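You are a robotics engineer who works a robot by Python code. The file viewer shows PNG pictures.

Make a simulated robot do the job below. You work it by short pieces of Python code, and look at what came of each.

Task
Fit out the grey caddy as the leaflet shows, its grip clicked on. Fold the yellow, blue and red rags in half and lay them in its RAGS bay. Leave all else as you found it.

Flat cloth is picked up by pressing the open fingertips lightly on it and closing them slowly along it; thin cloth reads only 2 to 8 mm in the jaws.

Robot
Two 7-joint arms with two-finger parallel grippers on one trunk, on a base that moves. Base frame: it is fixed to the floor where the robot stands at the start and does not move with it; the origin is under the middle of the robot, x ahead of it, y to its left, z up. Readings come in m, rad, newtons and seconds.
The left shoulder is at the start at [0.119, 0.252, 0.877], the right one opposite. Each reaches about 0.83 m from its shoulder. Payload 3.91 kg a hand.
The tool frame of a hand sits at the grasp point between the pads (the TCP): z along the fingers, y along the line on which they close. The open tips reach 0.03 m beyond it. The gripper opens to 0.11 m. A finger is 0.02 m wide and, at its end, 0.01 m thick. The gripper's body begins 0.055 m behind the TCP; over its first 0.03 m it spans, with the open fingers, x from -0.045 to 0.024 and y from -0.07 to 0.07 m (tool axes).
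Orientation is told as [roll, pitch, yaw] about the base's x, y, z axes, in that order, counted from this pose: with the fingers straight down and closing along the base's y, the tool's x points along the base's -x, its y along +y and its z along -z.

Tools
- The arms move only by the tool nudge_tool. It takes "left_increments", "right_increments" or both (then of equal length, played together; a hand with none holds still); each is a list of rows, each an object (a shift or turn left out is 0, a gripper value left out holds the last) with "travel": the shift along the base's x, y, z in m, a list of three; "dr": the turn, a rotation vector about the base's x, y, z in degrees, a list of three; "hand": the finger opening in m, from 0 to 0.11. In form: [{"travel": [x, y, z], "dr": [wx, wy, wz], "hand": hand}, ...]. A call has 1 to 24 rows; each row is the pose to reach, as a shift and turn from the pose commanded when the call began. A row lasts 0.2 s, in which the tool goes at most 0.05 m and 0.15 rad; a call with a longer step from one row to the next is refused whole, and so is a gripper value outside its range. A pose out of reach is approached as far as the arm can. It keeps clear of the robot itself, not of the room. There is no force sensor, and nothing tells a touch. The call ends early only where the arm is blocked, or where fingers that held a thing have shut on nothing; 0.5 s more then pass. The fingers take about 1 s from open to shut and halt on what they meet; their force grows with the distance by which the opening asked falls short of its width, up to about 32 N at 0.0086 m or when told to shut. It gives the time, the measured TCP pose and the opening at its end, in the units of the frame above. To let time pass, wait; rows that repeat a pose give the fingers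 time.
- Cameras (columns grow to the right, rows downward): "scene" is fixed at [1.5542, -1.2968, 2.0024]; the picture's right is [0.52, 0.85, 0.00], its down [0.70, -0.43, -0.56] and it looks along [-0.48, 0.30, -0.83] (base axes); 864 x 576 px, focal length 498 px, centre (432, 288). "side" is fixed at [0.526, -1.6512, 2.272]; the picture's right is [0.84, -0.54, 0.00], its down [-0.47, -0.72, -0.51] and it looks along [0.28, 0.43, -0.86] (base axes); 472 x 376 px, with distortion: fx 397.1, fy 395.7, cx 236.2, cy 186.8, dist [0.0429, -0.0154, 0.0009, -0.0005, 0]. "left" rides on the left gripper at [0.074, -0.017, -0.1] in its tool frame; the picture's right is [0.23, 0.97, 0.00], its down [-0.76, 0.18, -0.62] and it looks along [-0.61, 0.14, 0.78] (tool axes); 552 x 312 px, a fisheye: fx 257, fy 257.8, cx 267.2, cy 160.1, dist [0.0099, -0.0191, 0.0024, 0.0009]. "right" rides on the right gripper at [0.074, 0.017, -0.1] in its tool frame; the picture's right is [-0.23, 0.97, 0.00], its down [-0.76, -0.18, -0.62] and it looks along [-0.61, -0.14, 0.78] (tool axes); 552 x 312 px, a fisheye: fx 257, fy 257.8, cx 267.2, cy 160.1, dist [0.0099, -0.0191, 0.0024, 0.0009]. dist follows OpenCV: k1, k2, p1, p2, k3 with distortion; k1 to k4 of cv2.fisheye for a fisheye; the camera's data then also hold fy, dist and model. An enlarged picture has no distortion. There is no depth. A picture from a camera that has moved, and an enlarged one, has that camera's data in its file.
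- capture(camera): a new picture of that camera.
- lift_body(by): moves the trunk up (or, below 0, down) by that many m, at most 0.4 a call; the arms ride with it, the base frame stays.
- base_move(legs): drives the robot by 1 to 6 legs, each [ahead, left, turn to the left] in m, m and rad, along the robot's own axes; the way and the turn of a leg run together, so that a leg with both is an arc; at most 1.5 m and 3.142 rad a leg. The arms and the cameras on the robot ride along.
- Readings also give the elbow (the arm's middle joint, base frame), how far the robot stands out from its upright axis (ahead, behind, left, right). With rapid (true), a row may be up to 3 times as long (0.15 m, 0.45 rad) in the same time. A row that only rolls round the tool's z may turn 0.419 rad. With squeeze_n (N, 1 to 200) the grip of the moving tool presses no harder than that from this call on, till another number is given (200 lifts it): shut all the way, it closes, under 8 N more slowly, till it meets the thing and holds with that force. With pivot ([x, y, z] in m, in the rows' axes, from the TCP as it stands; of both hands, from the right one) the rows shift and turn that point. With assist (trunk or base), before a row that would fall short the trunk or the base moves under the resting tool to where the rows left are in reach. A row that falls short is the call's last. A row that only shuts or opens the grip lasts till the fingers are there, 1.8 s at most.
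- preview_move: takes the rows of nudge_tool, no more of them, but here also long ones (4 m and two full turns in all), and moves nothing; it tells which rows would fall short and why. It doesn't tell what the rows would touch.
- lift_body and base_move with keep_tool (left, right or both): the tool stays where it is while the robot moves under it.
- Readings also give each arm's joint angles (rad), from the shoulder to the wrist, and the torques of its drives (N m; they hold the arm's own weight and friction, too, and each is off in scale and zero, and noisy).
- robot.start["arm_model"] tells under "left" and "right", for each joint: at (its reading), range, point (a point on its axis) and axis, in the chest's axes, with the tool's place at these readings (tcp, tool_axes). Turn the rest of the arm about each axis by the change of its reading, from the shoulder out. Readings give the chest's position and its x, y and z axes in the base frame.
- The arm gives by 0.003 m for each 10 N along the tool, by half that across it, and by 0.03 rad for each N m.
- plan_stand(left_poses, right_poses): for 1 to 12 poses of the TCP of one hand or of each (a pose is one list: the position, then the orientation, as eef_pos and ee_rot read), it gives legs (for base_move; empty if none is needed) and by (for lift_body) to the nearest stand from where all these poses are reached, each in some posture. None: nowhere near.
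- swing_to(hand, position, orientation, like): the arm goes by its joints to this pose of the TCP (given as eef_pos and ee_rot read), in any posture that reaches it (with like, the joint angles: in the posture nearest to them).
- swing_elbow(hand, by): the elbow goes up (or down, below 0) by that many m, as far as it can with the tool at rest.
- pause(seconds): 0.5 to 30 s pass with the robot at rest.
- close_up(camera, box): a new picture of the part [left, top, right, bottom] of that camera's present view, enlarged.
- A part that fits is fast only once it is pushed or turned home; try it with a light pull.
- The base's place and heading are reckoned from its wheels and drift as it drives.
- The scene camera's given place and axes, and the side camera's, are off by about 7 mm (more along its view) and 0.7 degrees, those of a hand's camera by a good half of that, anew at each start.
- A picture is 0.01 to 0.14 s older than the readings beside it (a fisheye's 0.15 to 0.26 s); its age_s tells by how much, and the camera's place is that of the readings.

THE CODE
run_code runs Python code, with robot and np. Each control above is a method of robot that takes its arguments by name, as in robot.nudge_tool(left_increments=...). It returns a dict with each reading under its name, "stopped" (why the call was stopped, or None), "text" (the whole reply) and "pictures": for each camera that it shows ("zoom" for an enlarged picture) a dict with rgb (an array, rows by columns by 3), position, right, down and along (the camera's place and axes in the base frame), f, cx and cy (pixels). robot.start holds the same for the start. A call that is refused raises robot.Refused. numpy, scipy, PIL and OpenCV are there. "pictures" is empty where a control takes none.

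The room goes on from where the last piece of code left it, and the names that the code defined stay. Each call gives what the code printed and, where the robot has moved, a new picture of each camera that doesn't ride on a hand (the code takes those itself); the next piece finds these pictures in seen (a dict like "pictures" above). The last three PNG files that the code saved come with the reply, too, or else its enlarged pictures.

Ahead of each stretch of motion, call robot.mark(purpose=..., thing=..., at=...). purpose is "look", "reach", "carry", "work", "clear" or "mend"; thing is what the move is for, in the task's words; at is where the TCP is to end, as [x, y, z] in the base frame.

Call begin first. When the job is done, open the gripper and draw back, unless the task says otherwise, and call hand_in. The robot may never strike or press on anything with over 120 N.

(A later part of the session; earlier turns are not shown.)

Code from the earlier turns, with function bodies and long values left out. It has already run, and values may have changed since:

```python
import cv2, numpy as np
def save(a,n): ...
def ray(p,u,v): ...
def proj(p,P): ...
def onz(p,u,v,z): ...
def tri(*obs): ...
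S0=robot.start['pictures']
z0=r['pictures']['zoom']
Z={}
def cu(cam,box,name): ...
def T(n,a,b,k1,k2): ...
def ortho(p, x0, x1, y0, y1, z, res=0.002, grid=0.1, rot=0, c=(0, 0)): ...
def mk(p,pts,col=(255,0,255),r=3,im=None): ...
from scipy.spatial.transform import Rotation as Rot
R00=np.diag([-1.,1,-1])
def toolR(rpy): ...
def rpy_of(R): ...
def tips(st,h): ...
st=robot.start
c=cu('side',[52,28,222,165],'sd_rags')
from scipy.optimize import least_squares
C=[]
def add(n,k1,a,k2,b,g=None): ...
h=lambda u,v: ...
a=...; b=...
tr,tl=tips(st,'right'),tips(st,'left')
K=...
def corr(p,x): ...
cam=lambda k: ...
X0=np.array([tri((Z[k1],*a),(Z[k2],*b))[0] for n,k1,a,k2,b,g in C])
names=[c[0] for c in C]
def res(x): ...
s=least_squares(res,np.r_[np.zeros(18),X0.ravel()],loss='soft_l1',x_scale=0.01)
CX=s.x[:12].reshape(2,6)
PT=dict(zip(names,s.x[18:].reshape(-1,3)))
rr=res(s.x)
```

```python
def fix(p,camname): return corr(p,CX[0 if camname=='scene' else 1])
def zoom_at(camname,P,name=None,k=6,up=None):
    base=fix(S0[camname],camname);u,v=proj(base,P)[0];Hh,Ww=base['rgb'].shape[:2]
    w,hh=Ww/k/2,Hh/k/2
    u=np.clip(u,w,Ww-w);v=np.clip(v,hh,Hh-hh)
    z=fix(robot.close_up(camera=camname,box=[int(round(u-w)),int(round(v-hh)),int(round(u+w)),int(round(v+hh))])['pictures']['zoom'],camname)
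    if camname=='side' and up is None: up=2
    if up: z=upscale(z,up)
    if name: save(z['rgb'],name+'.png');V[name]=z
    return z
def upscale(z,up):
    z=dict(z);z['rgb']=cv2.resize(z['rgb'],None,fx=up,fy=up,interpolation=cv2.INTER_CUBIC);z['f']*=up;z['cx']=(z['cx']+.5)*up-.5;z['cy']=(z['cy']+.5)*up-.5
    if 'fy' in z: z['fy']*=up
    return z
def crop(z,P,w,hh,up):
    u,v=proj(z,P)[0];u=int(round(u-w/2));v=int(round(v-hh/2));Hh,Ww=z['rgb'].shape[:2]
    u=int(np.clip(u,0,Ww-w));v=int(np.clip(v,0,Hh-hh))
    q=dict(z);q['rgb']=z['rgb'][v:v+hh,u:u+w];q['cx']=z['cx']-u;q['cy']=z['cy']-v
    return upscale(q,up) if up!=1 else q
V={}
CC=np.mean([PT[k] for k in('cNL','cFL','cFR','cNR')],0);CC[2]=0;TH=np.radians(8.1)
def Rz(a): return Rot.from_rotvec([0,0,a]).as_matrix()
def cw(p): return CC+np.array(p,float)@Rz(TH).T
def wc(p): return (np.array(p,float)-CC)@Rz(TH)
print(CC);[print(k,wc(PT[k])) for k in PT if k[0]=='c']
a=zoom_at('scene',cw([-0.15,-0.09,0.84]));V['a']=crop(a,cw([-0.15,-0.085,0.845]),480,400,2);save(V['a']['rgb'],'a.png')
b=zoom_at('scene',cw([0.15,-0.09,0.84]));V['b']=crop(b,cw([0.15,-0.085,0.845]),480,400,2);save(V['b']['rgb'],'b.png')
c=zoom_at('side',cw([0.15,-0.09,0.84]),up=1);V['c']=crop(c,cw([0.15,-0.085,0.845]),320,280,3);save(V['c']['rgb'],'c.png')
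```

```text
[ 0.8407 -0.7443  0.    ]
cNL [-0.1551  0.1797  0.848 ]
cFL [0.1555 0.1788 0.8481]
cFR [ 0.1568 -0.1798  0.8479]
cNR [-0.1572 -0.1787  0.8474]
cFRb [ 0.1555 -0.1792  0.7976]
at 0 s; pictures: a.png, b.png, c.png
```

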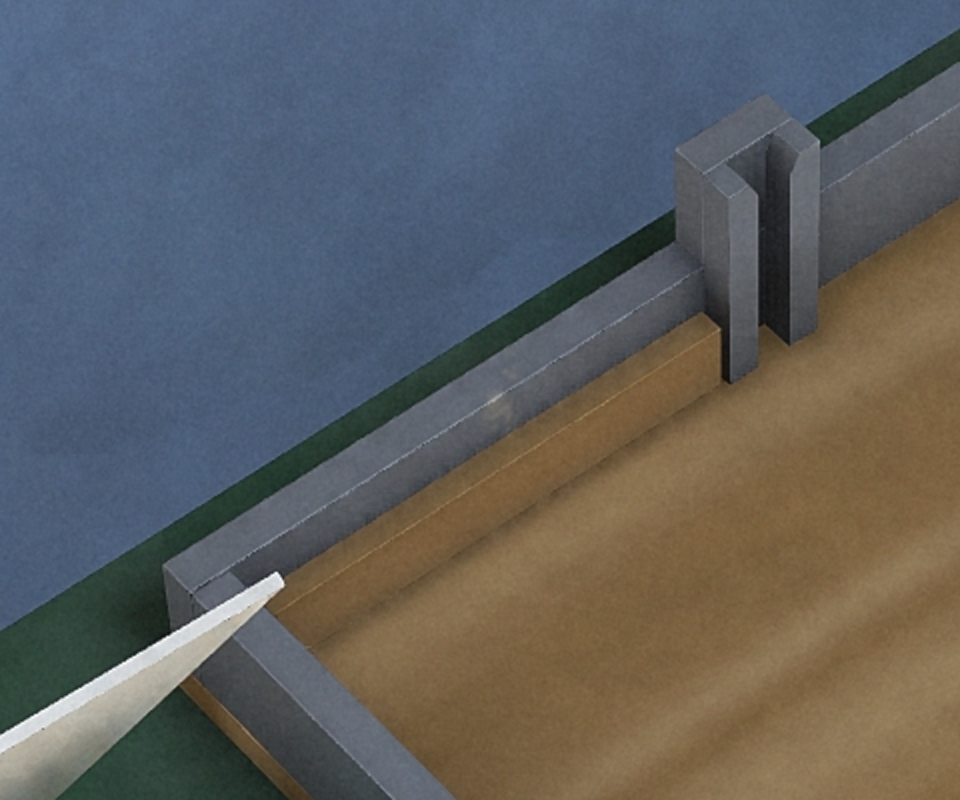

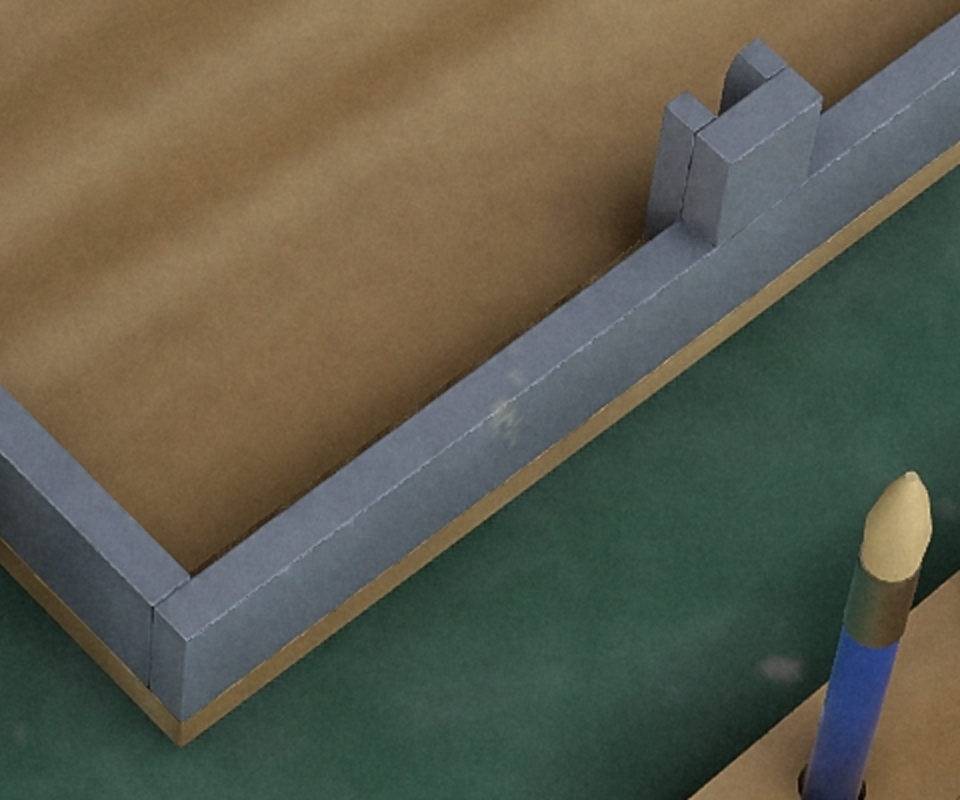

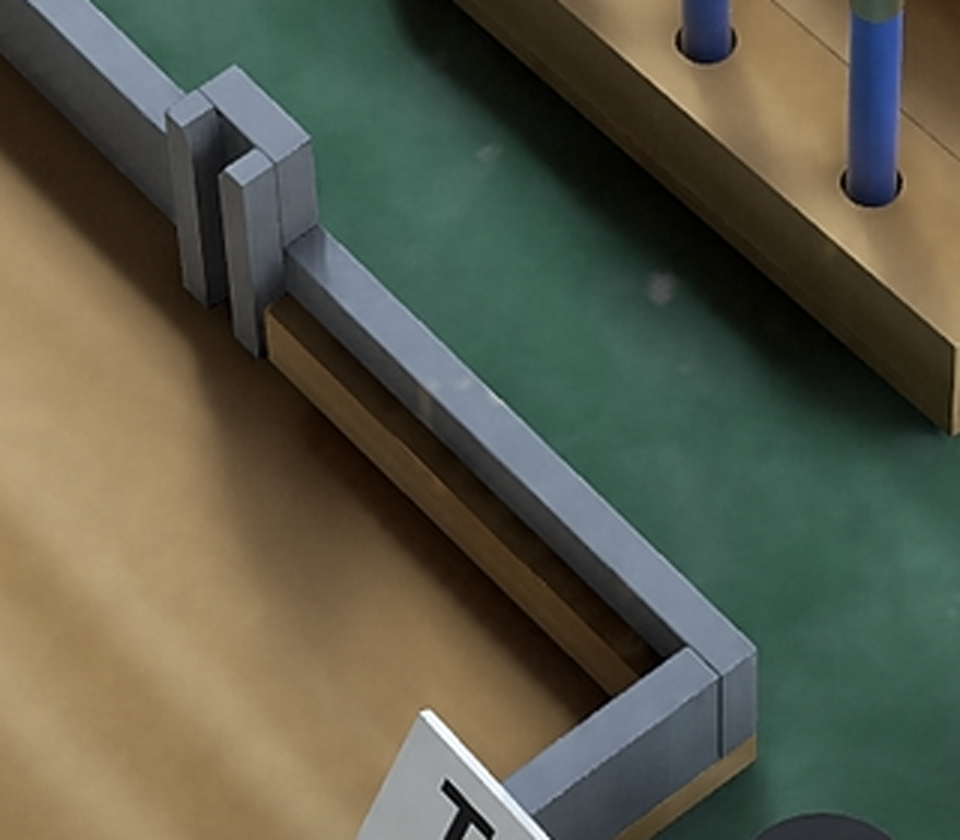

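```python
def t2(n,k1,a,k2,b):
    X,e=tri((V[k1],*a),(V[k2],*b));print(n,wc(X),e);return X
t2('FR out','b',(187,641),'c',(756,650));t2('FR in','b',(190,577),'c',(688,647));t2('FR bot','b',(180,746),'c',(756,758));t2('FR base top','b',(183,719),'c',(756,736))
t2('post far R out','b',(730,164),'c',(310,138));t2('post far L out','b',(823,98),'c',(235,65));t2('post R in','b',(667,106),'c',(241,187));t2('post L in','b',(755,39),'c',(165,110));t2('post base','b',(717,245),'c',(318,224))
def oz(k,pts,z):
    for p in pts: print(k,p,wc(onz(V[k],*p,z)))
def onplane(p,u,v,axis,val):
    o,d=ray(p,u,v);o=wc(o);d=d@Rz(TH);return o+d*(val-o[axis])/d[axis]
print('near');oz('a',[(163,569),(230,570),(703,266),(675,240)],0.848)
oz('a',[(675,150),(764,95),(820,143),(730,199),(703,174),(746,187),(803,153),(792,119)],0.878)
for p in [(730,384),(758,366),(791,346),(818,330),(758,197),(791,172)]: print(p,onplane(V['a'],*p,0,-0.132))
print('ledge',onplane(V['a'],703,313,0,-0.144),onplane(V['c'],287,290,0,0.144))
oz('a',[(720,328),(280,614)],0.828)
```

```text
FR out [ 0.1558 -0.1792  0.8485] [0.0002, 0.0002]
FR in [ 0.1441 -0.1682  0.849 ] [0.0, 0.0]
FR bot [ 0.1558 -0.1793  0.8002] [0.0, 0.0]
FR base top [ 0.1554 -0.1791  0.8112] [0.0005, 0.0005]
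post far R out [ 0.1558 -0.0166  0.8836] [0.0003, 0.0003]
post far L out [0.1561 0.0126 0.8832] [0.0001, 0.0001]
post R in [ 0.1346 -0.0162  0.8827] [0.0001, 0.0001]
post L in [0.1345 0.0122 0.8841] [0.0005, 0.0005]
post base [ 0.1558 -0.0162  0.849 ] [0.0004, 0.0004]
near
a (163, 569) [-0.1559 -0.1792  0.848 ]
a (230, 570) [-0.1452 -0.1668  0.848 ]
a (703, 266) [-0.146  -0.0159  0.848 ]
a (675, 240) [-0.1573 -0.0158  0.848 ]
a (675, 150) [-0.1599 -0.0132  0.878 ]
a (764, 95) [-0.1597  0.0158  0.878 ]
a (820, 143) [-0.1383  0.0162  0.878 ]
a (730, 199) [-0.1385 -0.013   0.878 ]
a (703, 174) [-0.1492 -0.0129  0.878 ]
a (746, 187) [-0.139  -0.0074  0.878 ]
a (803, 153) [-0.1385  0.0108  0.878 ]
a (792, 119) [-0.149  0.016  0.878]
(730, 384) [-0.132  -0.0188  0.8165]
(758, 366) [-0.132  -0.0094  0.8165]
(791, 346) [-0.132   0.0017  0.816 ]
(818, 330) [-0.132   0.0108  0.8154]
(758, 197) [-0.132  -0.0094  0.8818]
(791, 172) [-0.132   0.0013  0.8833]
ledge [-0.144  -0.0177  0.8329] [ 0.144  -0.0177  0.8333]
a (720, 328) [-0.1406 -0.015   0.828 ]
a (280, 614) [-0.1396 -0.1574  0.828 ]
at 0 s; pictures: none, as the robot has not moved
```

```python
a=fix(robot.close_up(camera='scene',box=[370,0,700,220])['pictures']['zoom'],'scene');V['rb']=a
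b=upscale(fix(robot.close_up(camera='side',box=[0,30,150,260])['pictures']['zoom'],'side'),2);V['rbs']=b
save(a['rgb'],'a.png');save(b['rgb'],'b.png')
for P in ([0.6,-0.25,0.85],[0.7,-0.25,0.85],[0.8,-0.25,0.85],[0.9,-0.25,0.85],[0.6,-0.25,1.1],[0.7,-0.25,1.1],[0.8,-0.25,1.1],[0.9,-0.25,1.2]):
    r=robot.plan_stand(right_poses=[P+[0,0,0]]);print(P,r['text'])
```

```text
[0.6, -0.25, 0.85] legs: []
by: 0.0
[0.7, -0.25, 0.85] legs: [[0.15, 0.0, 0.0]]
by: 0.0
[0.8, -0.25, 0.85] legs: [[0.225, 0.0, 0.0]]
by: 0.0
[0.9, -0.25, 0.85] legs: [[0.225, 0.0, 0.0], [0.0, 0.0, 0.262]]
by: 0.0
[0.6, -0.25, 1.1] legs: [[0.075, 0.0, 0.0]]
by: 0.2
[0.7, -0.25, 1.1] legs: [[0.225, 0.0, 0.0]]
by: 0.1
[0.8, -0.25, 1.1] legs: [[0.225, 0.0, 0.0], [0.0, 0.0, 0.262]]
by: 0.2
[0.9, -0.25, 1.2] legs: [[0.3, -0.225, 0.0], [0.0, 0.0, 0.524]]
by: 0.3
at 0 s; pictures: scene, side, a.png, b.png
```

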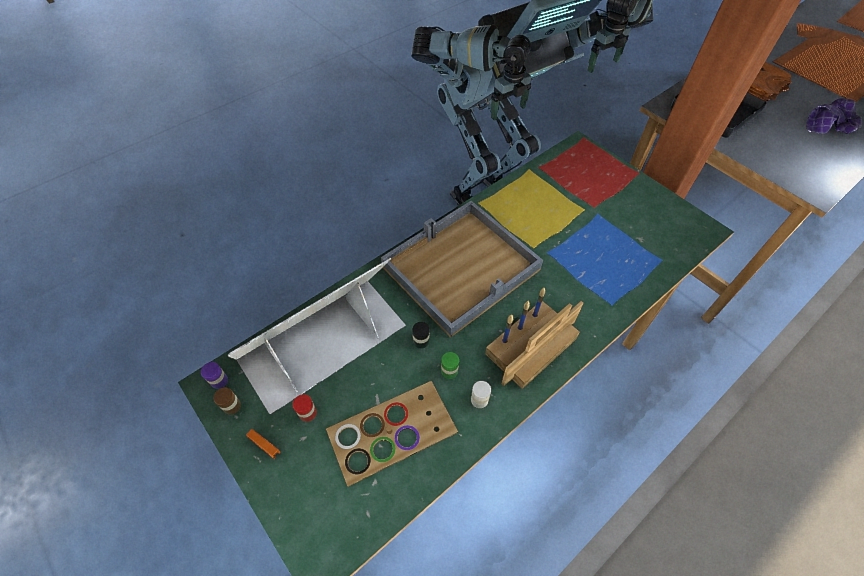

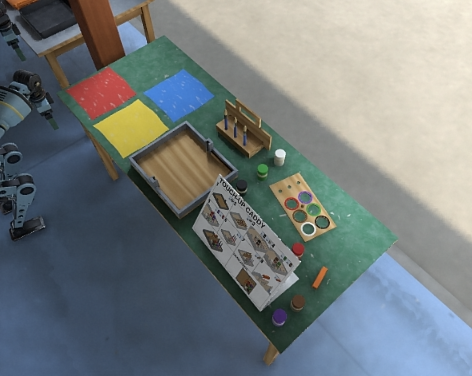

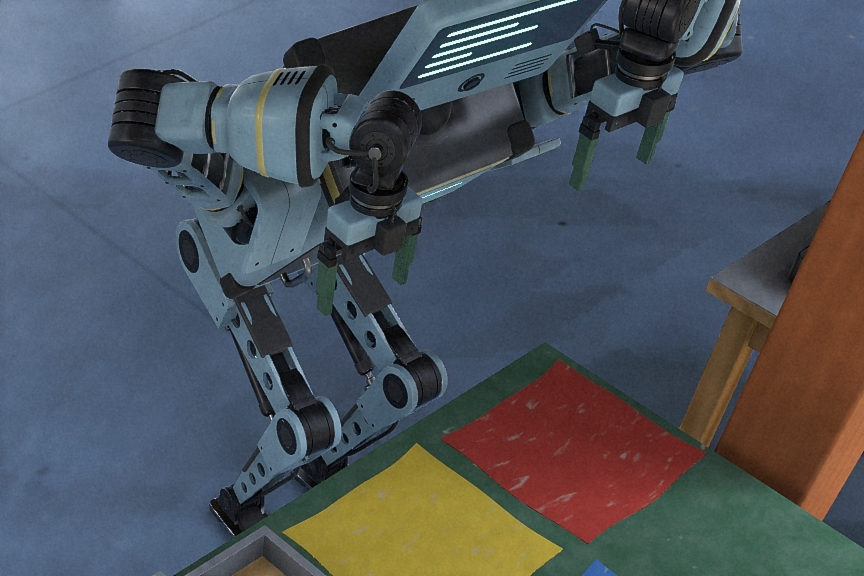

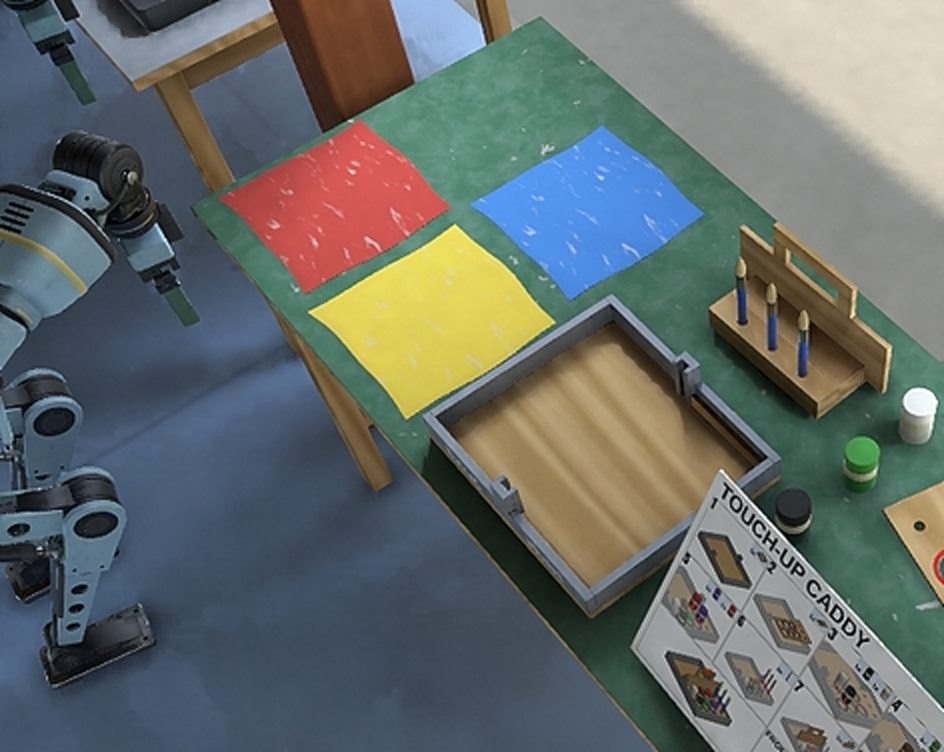

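```python
print(onz(fix(S0['scene'],'scene'),560,576,0),onz(fix(S0['scene'],'scene'),864,240,0))
print(robot.preview_move(right_increments=[{'travel':[0,0,0.1]}])['text'])
robot.mark(purpose='reach',thing='insert board of the caddy',at=[0.464,-0.309,0.978])
r=robot.lift_body(by=0.36,keep_tool='both');print(r['text']);cur=r
```

```text
[ 1.6616 -0.8302  0.    ] [1.3241 1.5153 0.    ]
every row is in reach
clock: 6.0
left_eef_pos: [0.489, 0.082, 1.0289]
left_ee_rot: [-0.002, 0.002, 0.012]
left_grip_width: 0.11
left_joint angles: [1.918, 0.349, -1.897, 1.524, -1.393, 1.312, -2.004]
left_joint torques: [16.18, 1.32, 6.87, -1.74, 0.15, -0.07, -0.04]
left_elbow: [0.3341, 0.339, 1.292]
right_eef_pos: [0.4639, -0.3091, 0.9774]
right_ee_rot: [-0.002, 0.007, 0.0]
right_grip_width: 0.11
right_joint angles: [-0.853, 2.517, 0.482, 1.73, 2.014, -0.827, 0.681]
right_joint torques: [16.02, 3.57, 4.38, -2.32, -0.06, -0.04, -0.02]
right_elbow: [0.2669, -0.4361, 1.367]
trunk travel left (down, up): [-0.502, 0.012]
robot x, y, heading: [-0.0009, -0.0021, 0.0]
stands out: [0.54, 0.28, 0.41, 0.52]
chest position: [-0.0048, 0.0001, 1.2517]
chest axes: [[0.9835, 0.0, -0.181], [0.0, 1.0, 0.0], [0.181, 0.0, 0.9835]]
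at 6 s; pictures: scene, side
```

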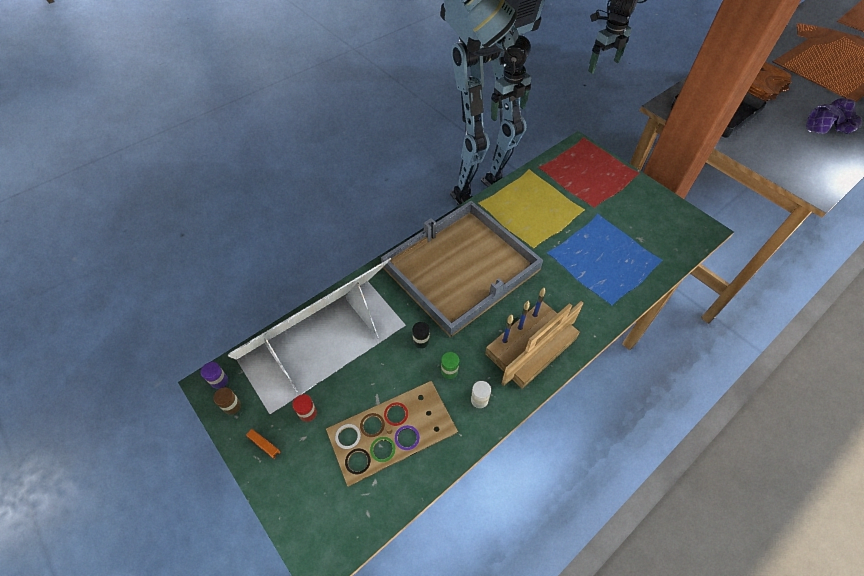

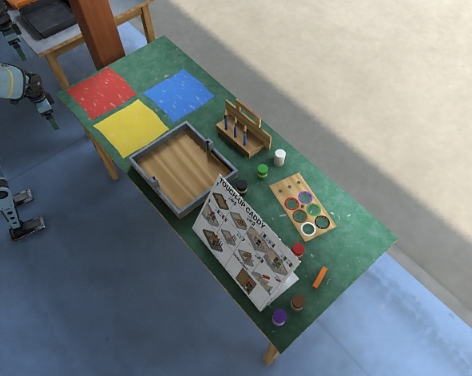

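```python
a=fix(robot.close_up(camera='scene',box=[360,0,675,210])['pictures']['zoom'],'scene');V['rb']=a
im=a['rgb'].copy()
def line(im,p,A,B,col=(255,0,255),th=1):
    P=np.linspace(A,B,12);uv=proj(p,P)
    if np.abs(uv).max()<2e4: cv2.polylines(im,[np.round(uv*16).astype(np.int32)],False,col,th,cv2.LINE_AA,4)
def poly(im,p,Ps,col=(255,0,255),closed=True):
    Ps=list(Ps)
    for A,B in zip(Ps,Ps[1:]+(Ps[:1] if closed else [])): line(im,p,A,B,col)
for z,col in((0.0,(0,255,0)),(0.8,(255,0,255))):
    poly(im,a,[[0.1,0.2,z],[0.1,-0.2,z],[-0.2,-0.2,z],[-0.2,0.2,z]],col)
for y in (-0.2,-0.12,0.12): line(im,a,[0,y,0],[0,y,1.0],(255,255,0))
save(im,'a.png')
AM=robot.start['arm_model']
def chain(h,q):
    m=AM[h];R=np.eye(3);t=np.zeros(3);pts=[];ax=[]
    for i in range(7):
        p=np.array(m['point'][i]);a_=np.array(m['axis'][i]);a_=a_/np.linalg.norm(a_)
        pts.append(R@p+t);ax.append(R@a_)
        Ri=Rot.from_rotvec(a_*(q[i]-m['at'][i])).as_matrix()
        t=t+R@(p-Ri@p);R=R@Ri
    return np.array(pts),np.array(ax),R@np.array(m['tcp'])+t,R@np.array(m['tool_axes']).T
def chest(st): return np.array(st['chest position']),np.array(st['chest axes']).T
def fk(h,q,ch):
    p,R=ch;pts,ax,t,Rt=chain(h,q);return pts@R.T+p,ax@R.T,R@t+p,R@Rt
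for hh in('left','right'):
    pts,ax,t,Rt=fk(hh,cur[hh+'_joint angles'],chest(cur));print(pts,t,rpy_of(Rt),cur[hh+'_elbow'])
    print(chain(hh,np.zeros(7)))
```

```text
[[0.0149 0.1821 1.2481]
 [0.0149 0.2521 1.2481]
 [0.1074 0.2862 1.2635]
 [0.3345 0.3392 1.2916]
 [0.4026 0.2648 1.2716]
 [0.4894 0.0824 1.2182]
 [0.4891 0.0823 1.1633]] [0.4886 0.082  1.0283] [-0.0026  0.0037  0.0117] [0.3341, 0.339, 1.292]
(array([[ 0.02  ,  0.182 ,  0.    ],
       [ 0.02  ,  0.252 ,  0.    ],
       [ 0.02  ,  0.252 , -0.0998],
       [ 0.05  ,  0.252 , -0.3328],
       [ 0.0201,  0.252 , -0.4311],
       [ 0.0201,  0.252 , -0.64  ],
       [ 0.0202,  0.252 , -0.695 ]]), array([[ 0.    , -1.    ,  0.    ],
       [ 1.    ,  0.    ,  0.0001],
       [-0.0001,  0.    ,  1.    ],
       [ 0.0001, -1.    ,  0.0001],
       [-0.0002,  0.0001,  1.    ],
       [ 0.0001, -1.    ,  0.0001],
       [-0.0002,  0.0001,  1.    ]]), array([ 0.0202,  0.252 , -0.83  ]), array([[-1.    , -0.0001,  0.0002],
       [-0.0001,  1.    , -0.0001],
       [-0.0001, -0.0001, -1.    ]]))
[[ 0.0149 -0.1819  1.2481]
 [ 0.0149 -0.2519  1.2481]
 [ 0.0846 -0.3103  1.2895]
 [ 0.2676 -0.4352  1.3673]
 [ 0.3472 -0.4052  1.3095]
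 [ 0.4655 -0.3082  1.1673]
 [ 0.465  -0.3082  1.1122]] [ 0.4641 -0.3083  0.9773] [-0.0005  0.0071  0.0016] [0.2669, -0.4361, 1.367]
(array([[ 0.02  , -0.182 ,  0.    ],
       [ 0.02  , -0.252 ,  0.    ],
       [ 0.02  , -0.252 , -0.0999],
       [ 0.05  , -0.252 , -0.3328],
       [ 0.02  , -0.252 , -0.4311],
       [ 0.02  , -0.252 , -0.64  ],
       [ 0.0201, -0.2519, -0.6951]]), array([[ 0.    , -1.    ,  0.    ],
       [-1.    ,  0.    ,  0.    ],
       [-0.0001, -0.0001, -1.    ],
       [ 0.0001, -1.    ,  0.    ],
       [-0.0001, -0.0001, -1.    ],
       [ 0.0001, -1.    ,  0.0001],
       [-0.0002, -0.0002, -1.    ]]), array([ 0.0201, -0.2519, -0.83  ]), array([[-1.    , -0.0001, -0.0002],
       [-0.0001,  1.    , -0.0002],
       [ 0.0002, -0.0002, -1.0001]]))
at 6 s; pictures: a.png
```

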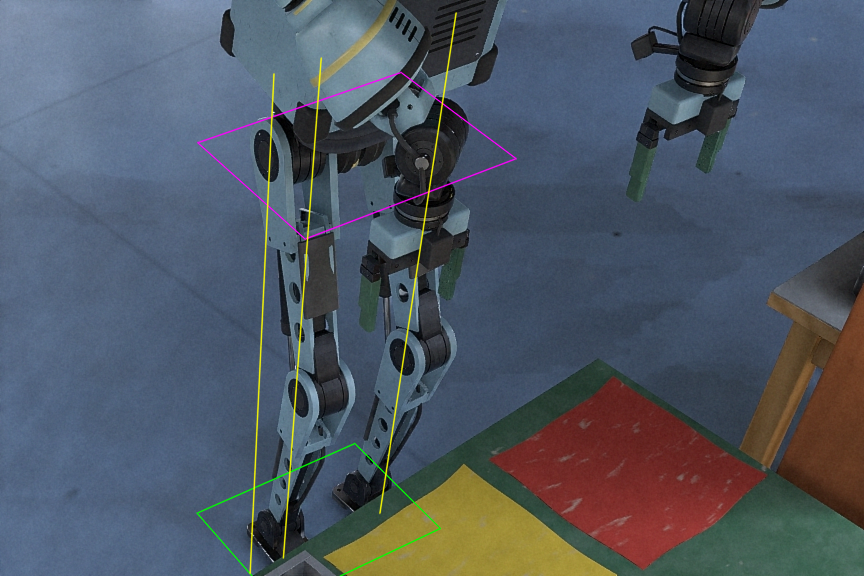

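```python
from scipy.spatial import cKDTree
PC={k:wc(v) for k,v in PT.items()}
for k in ['knob','white','green','black','red','brown','purple','gA','gB','b1t','b2t','b3t','hL','hR','dL','dR','lTL','lTR','lbase','tNL','tFL','rNL','rFL','rFR','rNR','yNL','yFL','yFR','yNR','bNL','bFL','bFR','bNR']: print(k,PC[k])
zl=fix(Z['sc_leaf'],'scene');zz0=fix(z0,'side')
LB=[wc(onz(zz0,99,151,0.803)),wc(onz(zz0,277,366,0.803))];print('leaf bottom',LB)
ribf=[wc(onz(zl,539,300,0.803)),wc(onz(zl,278,470,0.803))];print('rib feet',ribf)
ribt=[onplane(zl,473,119,1,ribf[0][1]),onplane(zl,177,296,1,ribf[1][1])];print('rib tops',ribt)
def quad(A,B,C_,D,n=30,m=20):
    s,t=np.meshgrid(np.linspace(0,1,n),np.linspace(0,1,m));s=s.ravel()[:,None];t=t.ravel()[:,None]
    return (1-t)*((1-s)*A+s*B)+t*((1-s)*D+s*C_)
leafP=np.vstack([quad(PC['lTL'],PC['lTR'],LB[1],LB[0],45,30)]+[quad(ribt[i],ribt[i],ribf[i],ribf[i]+[-0.19,0,0],15,20) for i in(0,1)])
leafT=cKDTree(leafP)
LIM={h:np.array(AM[h]['range']) for h in('left','right')}
CH0=chest(cur)
def chest_at(u,v,phi,ch=None):  # caddy frame
    p,R=CH0 if ch is None else ch
    return np.array([u,v,0])+Rz(phi)@p,Rz(phi)@R
def jac(pts,ax,t): return np.vstack([np.cross(ax,t-pts).T,ax.T])
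def ik(h,ch,P,R,q0,it=60,null=None):
    q=np.array(q0,float)
    for i in range(it):
        pts,ax,t,Rt=fk(h,q,ch);e=np.r_[P-t,0.3*Rot.from_matrix(R@Rt.T).as_rotvec()]
        if np.linalg.norm(e)<2e-4: break
        J=jac(pts,ax,t);J[3:]*=0.3
        dq=J.T@np.linalg.solve(J@J.T+1e-4*np.eye(6),e);n=np.abs(dq).max()
        if n>0.3:dq*=0.3/n
        q=np.clip(q+dq,LIM[h][:,0]+0.02,LIM[h][:,1]-0.02)
    return q,np.linalg.norm(e)
def spheres(h,q,ch):
    pts,ax,t,Rt=fk(h,q,ch);S=[]
    for s in np.linspace(0,1,6): S.append(np.r_[pts[1]*(1-s)+pts[3]*s,0.065])
    for s,r_ in((0.2,0.06),(0.4,0.08),(0.55,0.08),(0.7,0.075),(0.85,0.055),(1,0.062)): S.append(np.r_[pts[3]*(1-s)+pts[5]*s,r_])
    S.append(np.r_[pts[6],0.045])
    for loc,r_ in(([0,0.045,-0.085],0.04),([0,-0.045,-0.085],0.04),([-0.02,0,-0.08],0.035),([0.08,0.017*(1 if h=='right' else -1),-0.108],0.028),([0,0.04,-0.03],0.02),([0,-0.04,-0.03],0.02),([0,0.035,0.015],0.015),([0,-0.035,0.015],0.015)): S.append(np.r_[t+Rt@loc,r_])
    return np.array(S)
def clear(h,q,ch,T=None):
    S=spheres(h,q,ch);d=(T or leafT).query(S[:,:3])[0]-S[:,3];return d
# swivel geometry: elbow circle
def elbow_clear(sh,W,sw):
    d=W-sh;L=np.linalg.norm(d);a,b=0.334,0.3087
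    if L>a+b-0.004: return None
    n=d/L;x=(a*a-b*b+L*L)/(2*L);r_=np.sqrt(max(a*a-x*x,0));up=np.array([0,0,1.])-n*n[2];up/=np.linalg.norm(up);sd=np.cross(n,up)
    E=sh+n*x+r_*(np.cos(sw)*up+np.sin(sw)*sd)
    S=[np.r_[sh*(1-s)+E*s,0.065] for s in np.linspace(0,1,5)]+[np.r_[E*(1-s)+W*s,r2] for s,r2 in((0.2,0.06),(0.4,0.08),(0.55,0.08),(0.7,0.075),(0.85,0.055),(1,0.062))]
    S=np.array(S);return (leafT.query(S[:,:3])[0]-S[:,3]).min()
TG={'knob':np.r_[PC['knob'][:2],0.838],'bay':[0,-0.092,0.872],'nearL':[-0.094,-0.059,0.88],'nearR':[-0.094,-0.125,0.88],'farL':[0.034,-0.059,0.88],'farR':[0.034,-0.125,0.88],'grip':[0.09,-0.717,0.832]}
for k in('white','green','black','red','brown','purple'):TG[k]=np.r_[PC[k][:2],0.87]
for u0,v0,ph in[(-0.39,-0.3,35),(-0.39,-0.2,35),(-0.39,-0.15,45),(-0.39,-0.1,35),(-0.39,-0.2,55),(-0.36,-0.1,15)]:
    p,R=chest_at(u0,v0,np.radians(ph));sh=p+R@[0.02,-0.252,0];print((u0,v0,ph),sh)
    print('  ',' '.join('%s:%.2f/%s'%(k,np.linalg.norm(np.array(t)+[0,0,.19]-sh),'/'.join('x' if c is None else '%d'%(c*1000) for c in[elbow_clear(sh,np.array(t)+[0,0,.19],np.radians(s)) for s in(0,45)])) for k,t in TG.items()))
```

```text
knob [ 0.2578 -0.4656  0.8263]
white [ 0.3393 -0.2424  0.8697]
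green [ 0.2307 -0.2487  0.8696]
black [ 0.115  -0.2495  0.8695]
red [ 0.0901 -0.5941  0.8695]
brown [-0.047  -0.7304  0.8695]
purple [-0.1299 -0.7235  0.8694]
gA [ 0.0479 -0.729   0.8198]
gB [ 0.1316 -0.7053  0.8194]
b1t [0.2673 0.0288 0.9719]
b2t [ 0.2687 -0.0314  0.9722]
b3t [ 0.2713 -0.0907  0.9721]
hL [0.3431 0.0447 0.9676]
hR [ 0.347  -0.1035  0.9679]
dL [0.3403 0.1132 0.9078]
dR [ 0.3491 -0.1709  0.9084]
lTL [ 0.0068 -0.2508  1.0647]
lTR [-0.0091 -0.6674  1.0647]
lbase [ 0.0315 -0.6684  0.8015]
tNL [-0.1984  0.7678  0.7974]
tFL [0.4481 0.7663 0.7973]
rNL [-0.1592  0.7526  0.8008]
rFL [0.0897 0.7532 0.8009]
rFR [0.0955 0.5054 0.8006]
rNR [-0.1552  0.5041  0.8008]
yNL [-0.1702  0.4725  0.8007]
yFL [0.0805 0.4736 0.8007]
yFR [0.0857 0.2269 0.8007]
yNR [-0.1656  0.2239  0.8007]
bNL [0.1193 0.4919 0.8007]
bFL [0.3704 0.4934 0.8009]
bFR [0.3749 0.2458 0.8005]
bNR [0.1236 0.2432 0.8009]
leaf bottom [array([-0.1432, -0.244 ,  0.803 ]), array([-0.1561, -0.6627,  0.803 ])]
rib feet [array([ 0.0339, -0.3343,  0.803 ]), array([ 0.0238, -0.5859,  0.803 ])]
rib tops [array([-0.0195, -0.3343,  1.0137]), array([ 0.0079, -0.5859,  1.0685])]
(-0.39, -0.3, 35) [-0.2333 -0.4978  1.2481]
   knob:0.54/123/95 bay:0.50/72/34 nearL:0.49/133/77 nearR:0.44/91/50 farL:0.54/87/50 farR:0.49/52/24 grip:0.45/28/17 white:0.65/x/x green:0.56/99/105 black:0.47/41/46 red:0.39/19/18 brown:0.35/8/8 purple:0.31/55/55
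(-0.39, -0.2, 35) [-0.2333 -0.3978  1.2481]
   knob:0.54/120/88 bay:0.43/92/50 nearL:0.41/148/93 nearR:0.35/91/55 farL:0.47/113/72 farR:0.42/66/35 grip:0.51/11/-8 white:0.62/102/85 green:0.52/112/110 black:0.42/46/46 red:0.42/19/4 brown:0.43/8/8 purple:0.39/55/55
(-0.39, -0.15, 45) [-0.2014 -0.3176  1.2481]
   knob:0.53/130/87 bay:0.36/96/61 nearL:0.33/148/110 nearR:0.28/91/61 farL:0.39/131/91 farR:0.35/66/45 grip:0.54/4/-23 white:0.58/140/120 green:0.48/130/119 black:0.37/46/46 red:0.44/19/-5 brown:0.48/8/8 purple:0.45/55/55
(-0.39, -0.1, 35) [-0.2333 -0.2978  1.2481]
   knob:0.56/108/70 bay:0.36/96/55 nearL:0.33/148/104 nearR:0.28/91/55 farL:0.40/131/84 farR:0.36/66/39 grip:0.58/-5/-32 white:0.61/121/99 green:0.50/118/104 black:0.40/46/42 red:0.48/19/-10 brown:0.51/8/8 purple:0.48/55/55
(-0.39, -0.2, 55) [-0.1751 -0.3323  1.2481]
   knob:0.50/143/100 bay:0.35/96/66 nearL:0.34/148/115 nearR:0.29/91/66 farL:0.39/131/96 farR:0.34/66/51 grip:0.52/12/-18 white:0.56/145/123 green:0.46/137/131 black:0.36/46/46 red:0.42/19/-1 brown:0.46/8/8 purple:0.44/55/55
(-0.36, -0.1, 15) [-0.2804 -0.3395  1.2481]
   knob:0.60/80/54 bay:0.42/96/47 nearL:0.38/148/93 nearR:0.34/91/53 farL:0.46/118/69 farR:0.42/66/30 grip:0.58/-9/-30 white:0.65/x/x green:0.55/95/83 black:0.45/42/33 red:0.49/16/-10 brown:0.49/8/8 purple:0.45/55/55
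at 6 s; pictures: none, as the robot has not moved
```

```python
for p_ in[(266,155),(300,397),(330,130),(480,75)]:
    o,d=ray(V['rb'],*p_);print(p_,[np.round(o+d*(y-o[1])/d[1],3) for y in((-0.17,-0.2) if p_[0]<400 else (0.12,0.16))])
def TR(yaw,tilt=0,roll=0):
    # yaw: deg, direction the hand faces (camera behind); tilt>0: fingers point forward, wrist back
    return Rz(np.radians(yaw))@Rot.from_euler('xy',[roll,-tilt],degrees=True).as_matrix()@R00
def swivel(h,q,ch):
    pts=fk(h,q,ch)[0];sh,E,W=pts[1],pts[3],pts[5];n=(W-sh)/np.linalg.norm(W-sh);up=np.array([0,0,1.])-n*n[2];up/=np.linalg.norm(up);sd=np.cross(n,up)
    return np.degrees(np.arctan2((E-sh)@sd,(E-sh)@up))
def iksw(h,ch,P,R,sw,q0):
    def f(q):
        pts,ax,t,Rt=fk(h,q,ch);return np.r_[P-t,0.3*Rot.from_matrix(R@Rt.T).as_rotvec(),0.0005*((swivel(h,q,ch)-sw+180)%360-180)]
    s=least_squares(f,np.clip(q0,LIM[h][:,0]+.03,LIM[h][:,1]-.03),bounds=(LIM[h][:,0]+.02,LIM[h][:,1]-.02),max_nfev=60)
    return s.x,np.linalg.norm(s.fun[:6])
print(swivel('right',cur['right_joint angles'],CH0),swivel('left',cur['left_joint angles'],CH0))
ch=chest_at(-0.40,-0.33,np.radians(45))
qA=np.array(cur['right_joint angles']);qB=np.array([2.0,0.7,-2.2,1.3,-1.0,1.0,-2.0])
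cases=[('knob',-14,0),('knob',166,0),('bay',-90,0),('bay',90,0),('white',20,20),('green',20,0),('black',90,0),('red',-90,0),('red',90,0),('red',135,15),('brown',90,20),('purple',90,15),('grip',16,0),('farL',45,0),('farR',45,0),('nearR',45,0)]
for k,y,t in cases:
  for nm,q0 in(('A',qA),('B',qB)):
    best=None
    for q7 in(-2,0.7,2.5):
        q1=q0.copy();q1[6]=q7;q,e=iksw('right',ch,np.array(TG[k]),TR(y,t),15,q1)
        if best is None or e<best[1]-1e-3:best=(q,e)
        if e<1e-3:break
    q,e=best;c=clear('right',q,ch);print(k,y,t,nm,q.round(2),'e%.3f'%e,'sw%d'%swivel('right',q,ch),'clr %d@%d'%(c.min()*1000,c.argmin()))
```

```text
(266, 155) [array([-0.052, -0.17 ,  0.844]), array([-0.009, -0.2  ,  0.875])]
(300, 397) [array([ 0.08 , -0.17 ,  0.481]), array([ 0.119, -0.2  ,  0.522])]
(330, 130) [array([ 0.1  , -0.17 ,  0.957]), array([ 0.139, -0.2  ,  0.985])]
(480, 75) [array([0.073, 0.12 , 0.941]), array([0.031, 0.16 , 0.911])]
42.33348946961547 -72.56483561412874
knob -14 0 A [-1.03  2.29 -0.03  1.45 -0.6   0.43 -2.39] e0.000 sw15 clr 134@8
knob -14 0 B [ 1.91  1.21 -2.55  1.44 -1.35  0.76 -2.  ] e0.002 sw48 clr 102@7
knob 166 0 A [-1.03  2.29 -0.03  1.45  2.54 -0.43 -2.39] e0.000 sw15 clr 134@8
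knob 166 0 B [ 1.91  1.2  -2.55  1.44 -1.35  0.76  1.14] e0.002 sw48 clr 102@7
bay -90 0 A [-1.13  2.55  0.8   1.91  1.56 -0.78 -2.68] e0.098 sw56 clr 24@11
bay -90 0 B [ 1.98  0.14 -2.55  1.58 -1.21  0.66  0.36] e0.000 sw38 clr 46@8
bay 90 0 A [-1.13  2.55  0.8   1.91  1.56 -0.78  0.46] e0.098 sw56 clr -3@16
bay 90 0 B [ 1.98  0.14 -2.55  1.58 -1.21  0.66 -2.79] e0.000 sw38 clr 46@8
white 20 20 A [-1.13  2.55  0.29  1.26  1.98 -0.38  0.91] e0.027 sw25 clr 138@8
white 20 20 B [ 1.83  0.66 -2.55  1.09 -1.32  0.56 -2.28] e0.001 sw39 clr 116@3
green 20 0 A [-1.13  2.55  0.38  1.36  2.23 -0.66  0.74] e0.006 sw31 clr 120@8
green 20 0 B [ 1.92  0.68 -2.55  1.32 -1.12  0.79 -2.32] e0.001 sw42 clr 117@8
black 90 0 A [-1.06  2.55  0.41  1.78  1.75 -0.58  0.13] e0.001 sw36 clr 46@11
black 90 0 B [ 1.99  0.72 -2.55  1.77 -1.53  0.74 -2.98] e0.001 sw47 clr 46@11
red -90 0 A [-0.39  2.11 -0.76  2.11  1.02 -0.18 -2.98] e0.001 sw10 clr -8@14
red -90 0 B [-0.28  2.06 -0.8   2.11 -1.97  0.24 -0.03] e0.000 sw15 clr -8@14
red 90 0 A [-0.28  2.06 -0.81  2.11  1.17 -0.24 -0.04] e0.000 sw15 clr -8@13
red 90 0 B [-0.39  2.11 -0.76  2.11 -2.12  0.18 -2.98] e0.001 sw10 clr -8@13
red 135 15 A [-0.23  2.01 -0.87  1.95  2.66 -0.33 -2.34] e0.000 sw15 clr 36@19
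red 135 15 B [-0.23  2.01 -0.87  1.95 -0.48  0.33  0.8 ] e0.000 sw15 clr 36@19
brown 90 20 A [ 1.05  2.2  -2.3   2.01 -0.3   0.3   0.71] e0.000 sw14 clr 41@15
brown 90 20 B [ 0.85  2.11 -2.23  2.01 -2.84 -0.3  -2.97] e0.001 sw4 clr 41@15
purple 90 15 A [ 1.03  2.25 -2.49  2.19 -2.72 -0.07  2.98] e0.001 sw2 clr 40@14
purple 90 15 B [ 1.03  2.25 -2.49  2.19 -2.72 -0.07  2.98] e0.001 sw2 clr 40@14
grip 16 0 A [-0.27  1.94 -1.1   1.84 -2.84 -0.06 -1.2 ] e0.001 sw0 clr 32@9
grip 16 0 B [ 0.35  1.88 -1.51  1.84 -1.38  0.23 -2.81] e0.000 sw15 clr 29@9
farL 45 0 A [-1.13  2.55  0.83  1.81  1.64 -0.79  1.12] e0.111 sw57 clr 21@16
farL 45 0 B [ 1.95  0.11 -2.55  1.37 -1.02  0.73 -2.23] e0.000 sw36 clr 62@8
farR 45 0 A [-1.13  2.55  0.76  1.86  1.6  -0.79  1.17] e0.064 sw54 clr -1@16
farR 45 0 B [ 2.    0.27 -2.55  1.64 -1.27  0.68 -2.04] e0.000 sw40 clr 32@9
nearR 45 0 A [-1.13  2.55  0.83  2.14  1.4  -0.81  1.52] e0.103 sw59 clr -16@14
nearR 45 0 B [ 2.06  0.02 -2.55  1.87 -1.45  0.57 -1.52] e0.001 sw36 clr 52@14
at 6 s; pictures: none, as the robot has not moved
```

```python
qN=np.array([1.9,0.4,-2.1,1.5,1.9,-1.0,1.0])  # left arm, wrist flipped to the middle of its roll range
def stand_for(sh,ph):
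    o=Rz(np.radians(ph))@[0.015,0.252,0];return sh[0]-o[0],sh[1]-o[1],np.radians(ph)
def evalc(ch,cases,sws=(-45,-60,-75,-90),h='left',q0=qN):
    for k,P,y,t,ro in cases:
        out=[];q=q0
        for sw in sws:
            q,e=iksw(h,ch,np.array(P,float),TR(y,t,ro),sw,q);c=clear(h,q,ch)
            out.append('%s%d@%d(sw%d)'%('X' if e>2e-3 else '',c.min()*1000,c.argmin(),swivel(h,q,ch)))
            if sw==sws[1]:qq=q
        print('%-8s'%k,y,t,ro,qq.round(2),' '.join(out))
up=lambda k,d:np.array(TG[k],float)+[0,0,d]
S1=stand_for((-0.245,-0.30),-32);print(S1)
evalc(chest_at(*S1),[('knob',TG['knob'],-14,0,0),('bay',TG['bay'],-90,0,0),('bayup',up('bay',.07),-90,0,0),('black',TG['black'],-90,0,0),('black',TG['black'],-90,15,0),('nearR',TG['nearR'],-90,0,0),('nearRup',up('nearR',.06),-90,0,0),('nearRup',up('nearR',.06),-90,15,0),('white',TG['white'],0,0,0),('white',TG['white'],0,15,0),('nearLup',up('nearL',.06),-45,15,0),('green',TG['green'],-10,0,0),('midR',[-0.03,-0.125,0.88],-45,0,0)])
S2=stand_for((-0.42,-0.47),-10);print(S2)
evalc(chest_at(*S2),[('brown',TG['brown'],0,20,0),('brown',TG['brown'],20,30,0),('purple',TG['purple'],0,0,0),('purple',TG['purple'],0,20,0),('midL',[-0.03,-0.059,0.88],0,25,0),('farR',TG['farR'],0,20,0),('farR',TG['farR'],-45,20,0)])
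S3=stand_for((-0.215,-0.27),-42);print(S3)
evalc(chest_at(*S3),[('red',TG['red'],-90,0,0),('red',TG['red'],-135,20,0),('red',TG['red'],-160,20,0),('red',TG['red'],-90,0,-20),('farL',TG['farL'],-90,20,0),('farL',TG['farL'],-45,20,0),('grip',TG['grip'],-164,0,0),('grip',TG['grip'],-164,20,0),('grip',TG['grip'],16,0,0),('grip',TG['grip'],16,-20,0),('b1',[0.267,0.029,0.95],0,0,0),('div',[0.345,-0.03,0.98],-90,0,0),('divup',[0.345,-0.03,1.1],-90,0,0),('divpl',[0,0,1.0],0,0,0),('divpl',[0,0,1.1],0,0,0)])
```

```text
(np.float64(-0.391260376029114), np.float64(-0.5057593312679213), np.float64(-0.5585053606381855))
knob     -14 0 0 [ 1.63  0.7  -2.13  1.13  1.78 -0.96  0.7 ] 94@7(sw-45) 80@4(sw-59) 53@4(sw-74) 24@5(sw-89)
bay      -90 0 0 [ 1.57  2.08 -2.13  2.1   1.24 -0.91 -0.91] 96@11(sw-45) 96@11(sw-59) 96@11(sw-74) 96@11(sw-89)
bayup    -90 0 0 [ 1.33  2.18 -1.8   2.21  1.41 -0.97 -0.96] 103@15(sw-45) 103@15(sw-59) 103@15(sw-74) 103@15(sw-89)
black    -90 0 0 [ 2.09  1.5  -2.55  1.95  1.33 -0.98 -0.5 ] 27@9(sw-64) 27@9(sw-64) 21@9(sw-74) 11@9(sw-89)
black    -90 15 0 [ 0.28  1.63 -0.79  1.9   1.62 -0.7  -0.81] 55@9(sw-45) 51@9(sw-59) 49@9(sw-68) 49@9(sw-69)
nearR    -90 0 0 [ 1.63  2.32 -2.29  2.39  0.97 -0.98 -0.78] 73@15(sw-44) 73@15(sw-59) 73@15(sw-74) 72@15(sw-81)
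nearRup  -90 0 0 [ 1.44  2.39 -2.01  2.49  1.16 -1.   -0.84] X87@15(sw-44) X87@15(sw-59) X87@15(sw-74) X86@15(sw-81)
nearRup  -90 15 0 [ 1.47  2.47 -2.03  2.37  1.55 -0.87 -1.25] 104@19(sw-44) 104@19(sw-59) 103@19(sw-70) X103@19(sw-72)
white    0 0 0 [ 1.55  0.96 -2.    0.76  1.94 -1.09  0.29] 91@4(sw-45) 79@4(sw-59) 66@4(sw-74) 51@4(sw-89)
white    0 15 0 [ 1.64  1.13 -2.09  1.13  1.63 -0.77  0.62] 106@7(sw-45) 96@7(sw-59) 84@7(sw-74) 71@7(sw-89)
nearLup  -45 15 0 [ 1.32  2.55 -2.06  2.27  1.6  -0.57 -0.69] 149@20(sw-44) 148@20(sw-48) X148@20(sw-49) X147@20(sw-50)
green    -10 0 0 [ 1.83  1.26 -2.28  1.48  1.67 -0.94  0.56] 91@8(sw-52) 85@8(sw-59) 73@7(sw-74) 57@7(sw-89)
midR     -45 0 0 [ 1.56  2.11 -2.15  2.26  1.12 -0.94  0.03] 51@14(sw-45) 51@14(sw-59) 51@14(sw-74) 51@14(sw-89)
(np.float64(-0.47853145706724953), np.float64(-0.7155668310940725), np.float64(-0.17453292519943295))
brown    0 20 0 [ 1.79  0.18 -2.26  1.78  1.05 -1.02  2.03] -19@13(sw-45) -19@13(sw-59) -19@13(sw-74) -19@13(sw-89)
brown    20 30 0 [ 1.76  0.06 -2.27  1.73  1.02 -1.25  2.45] 3@13(sw-45) 3@13(sw-59) 3@13(sw-74) 3@13(sw-89)
purple   0 0 0 [ 1.83  0.19 -2.26  1.87  1.42 -0.91  1.88] 10@19(sw-45) 10@19(sw-59) 10@19(sw-74) 10@19(sw-89)
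purple   0 20 0 [ 1.81  0.11 -2.3   2.01  0.95 -1.12  2.33] 9@19(sw-45) 9@19(sw-59) 9@19(sw-74) 9@19(sw-89)
midL     0 25 0 [ 2.08  1.61 -2.55  1.27  1.96 -0.53 -0.36] 104@14(sw-45) 104@14(sw-58) X103@14(sw-59) X102@14(sw-61)
farR     0 20 0 [ 1.65  1.41 -2.09  1.26  1.79 -0.63 -0.05] 53@14(sw-51) 53@14(sw-59) 53@14(sw-74) 53@14(sw-89)
farR     -45 20 0 [ 1.44  1.32 -1.87  0.96  2.27 -0.9  -1.27] 76@14(sw-45) 76@14(sw-59) 76@14(sw-74) 76@14(sw-89)
(np.float64(-0.39476808518459316), np.float64(-0.44723553692492046), np.float64(-0.7330382858376184))
red      -90 0 0 [ 1.81  0.57 -2.25  1.63  1.58 -0.92  0.2 ] -8@14(sw-45) -8@14(sw-59) -8@14(sw-74) -8@14(sw-89)
red      -135 20 0 [ 1.78  0.7  -2.25  1.59  1.95 -0.68 -1.  ] 28@20(sw-45) 28@20(sw-59) 28@20(sw-74) 28@20(sw-89)
red      -160 20 0 [ 1.76  0.64 -2.22  1.47  2.09 -0.86 -1.53] 42@20(sw-45) 42@20(sw-59) 42@20(sw-74) 38@4(sw-89)
red      -90 0 -20 [ 1.74  0.58 -2.2   1.39  2.11 -1.01 -0.3 ] 18@20(sw-45) 18@20(sw-59) 18@20(sw-74) 18@20(sw-89)
farL     -90 20 0 [ 1.65  2.33 -2.18  1.92  1.83 -0.83 -1.5 ] 177@15(sw-44) 177@15(sw-59) 177@15(sw-74) 177@15(sw-88)
farL     -45 20 0 [ 1.65  2.44 -2.22  2.07 -1.68  0.59  2.65] 140@14(sw-44) 140@14(sw-59) 140@14(sw-71) 140@14(sw-72)
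grip     -164 0 0 [ 1.63  0.19 -2.18  1.03  1.82 -0.97 -1.32] -3@8(sw-45) -6@8(sw-59) -10@8(sw-74) -14@8(sw-89)
grip     -164 20 0 [ 1.56  0.2  -2.15  0.8   2.3  -1.04 -1.79] 17@7(sw-45) 18@7(sw-59) 18@7(sw-74) 12@5(sw-89)
grip     16 0 0 [ 1.63  0.19 -2.18  1.03  1.82 -0.97  1.82] -3@8(sw-45) -6@8(sw-59) -10@8(sw-74) -14@8(sw-89)
grip     16 -20 0 [ 1.56  0.2  -2.15  0.8   2.3  -1.04  1.35] 17@7(sw-45) 18@7(sw-59) 18@7(sw-74) 12@5(sw-89)
b1       0 0 0 [ 1.28  1.76 -1.66  1.1   1.92 -1.13 -0.01] 189@2(sw-45) 186@2(sw-59) 181@2(sw-74) 173@2(sw-89)
div      -90 0 0 [ 2.23  1.45 -2.55  0.78  1.98 -1.26 -1.6 ] X154@3(sw-59) 156@3(sw-61) 149@3(sw-74) 139@3(sw-89)
divup    -90 0 0 [ 2.66  1.45 -2.55  0.75  1.69 -1.61 -1.58] X171@3(sw-81) X171@3(sw-84) X171@3(sw-87) 171@3(sw-90)
divpl    0 0 0 [ 1.22  2.55 -1.77  2.18  1.68 -0.92  0.28] 166@14(sw-45) X166@14(sw-53) X165@14(sw-57) X164@14(sw-61)
divpl    0 0 0 [ 1.99  2.55 -1.42  2.15  1.56 -1.95  0.32] X195@14(sw-100) X197@14(sw-108) X197@14(sw-110) X197@14(sw-111)
at 6 s; pictures: none, as the robot has not moved
```

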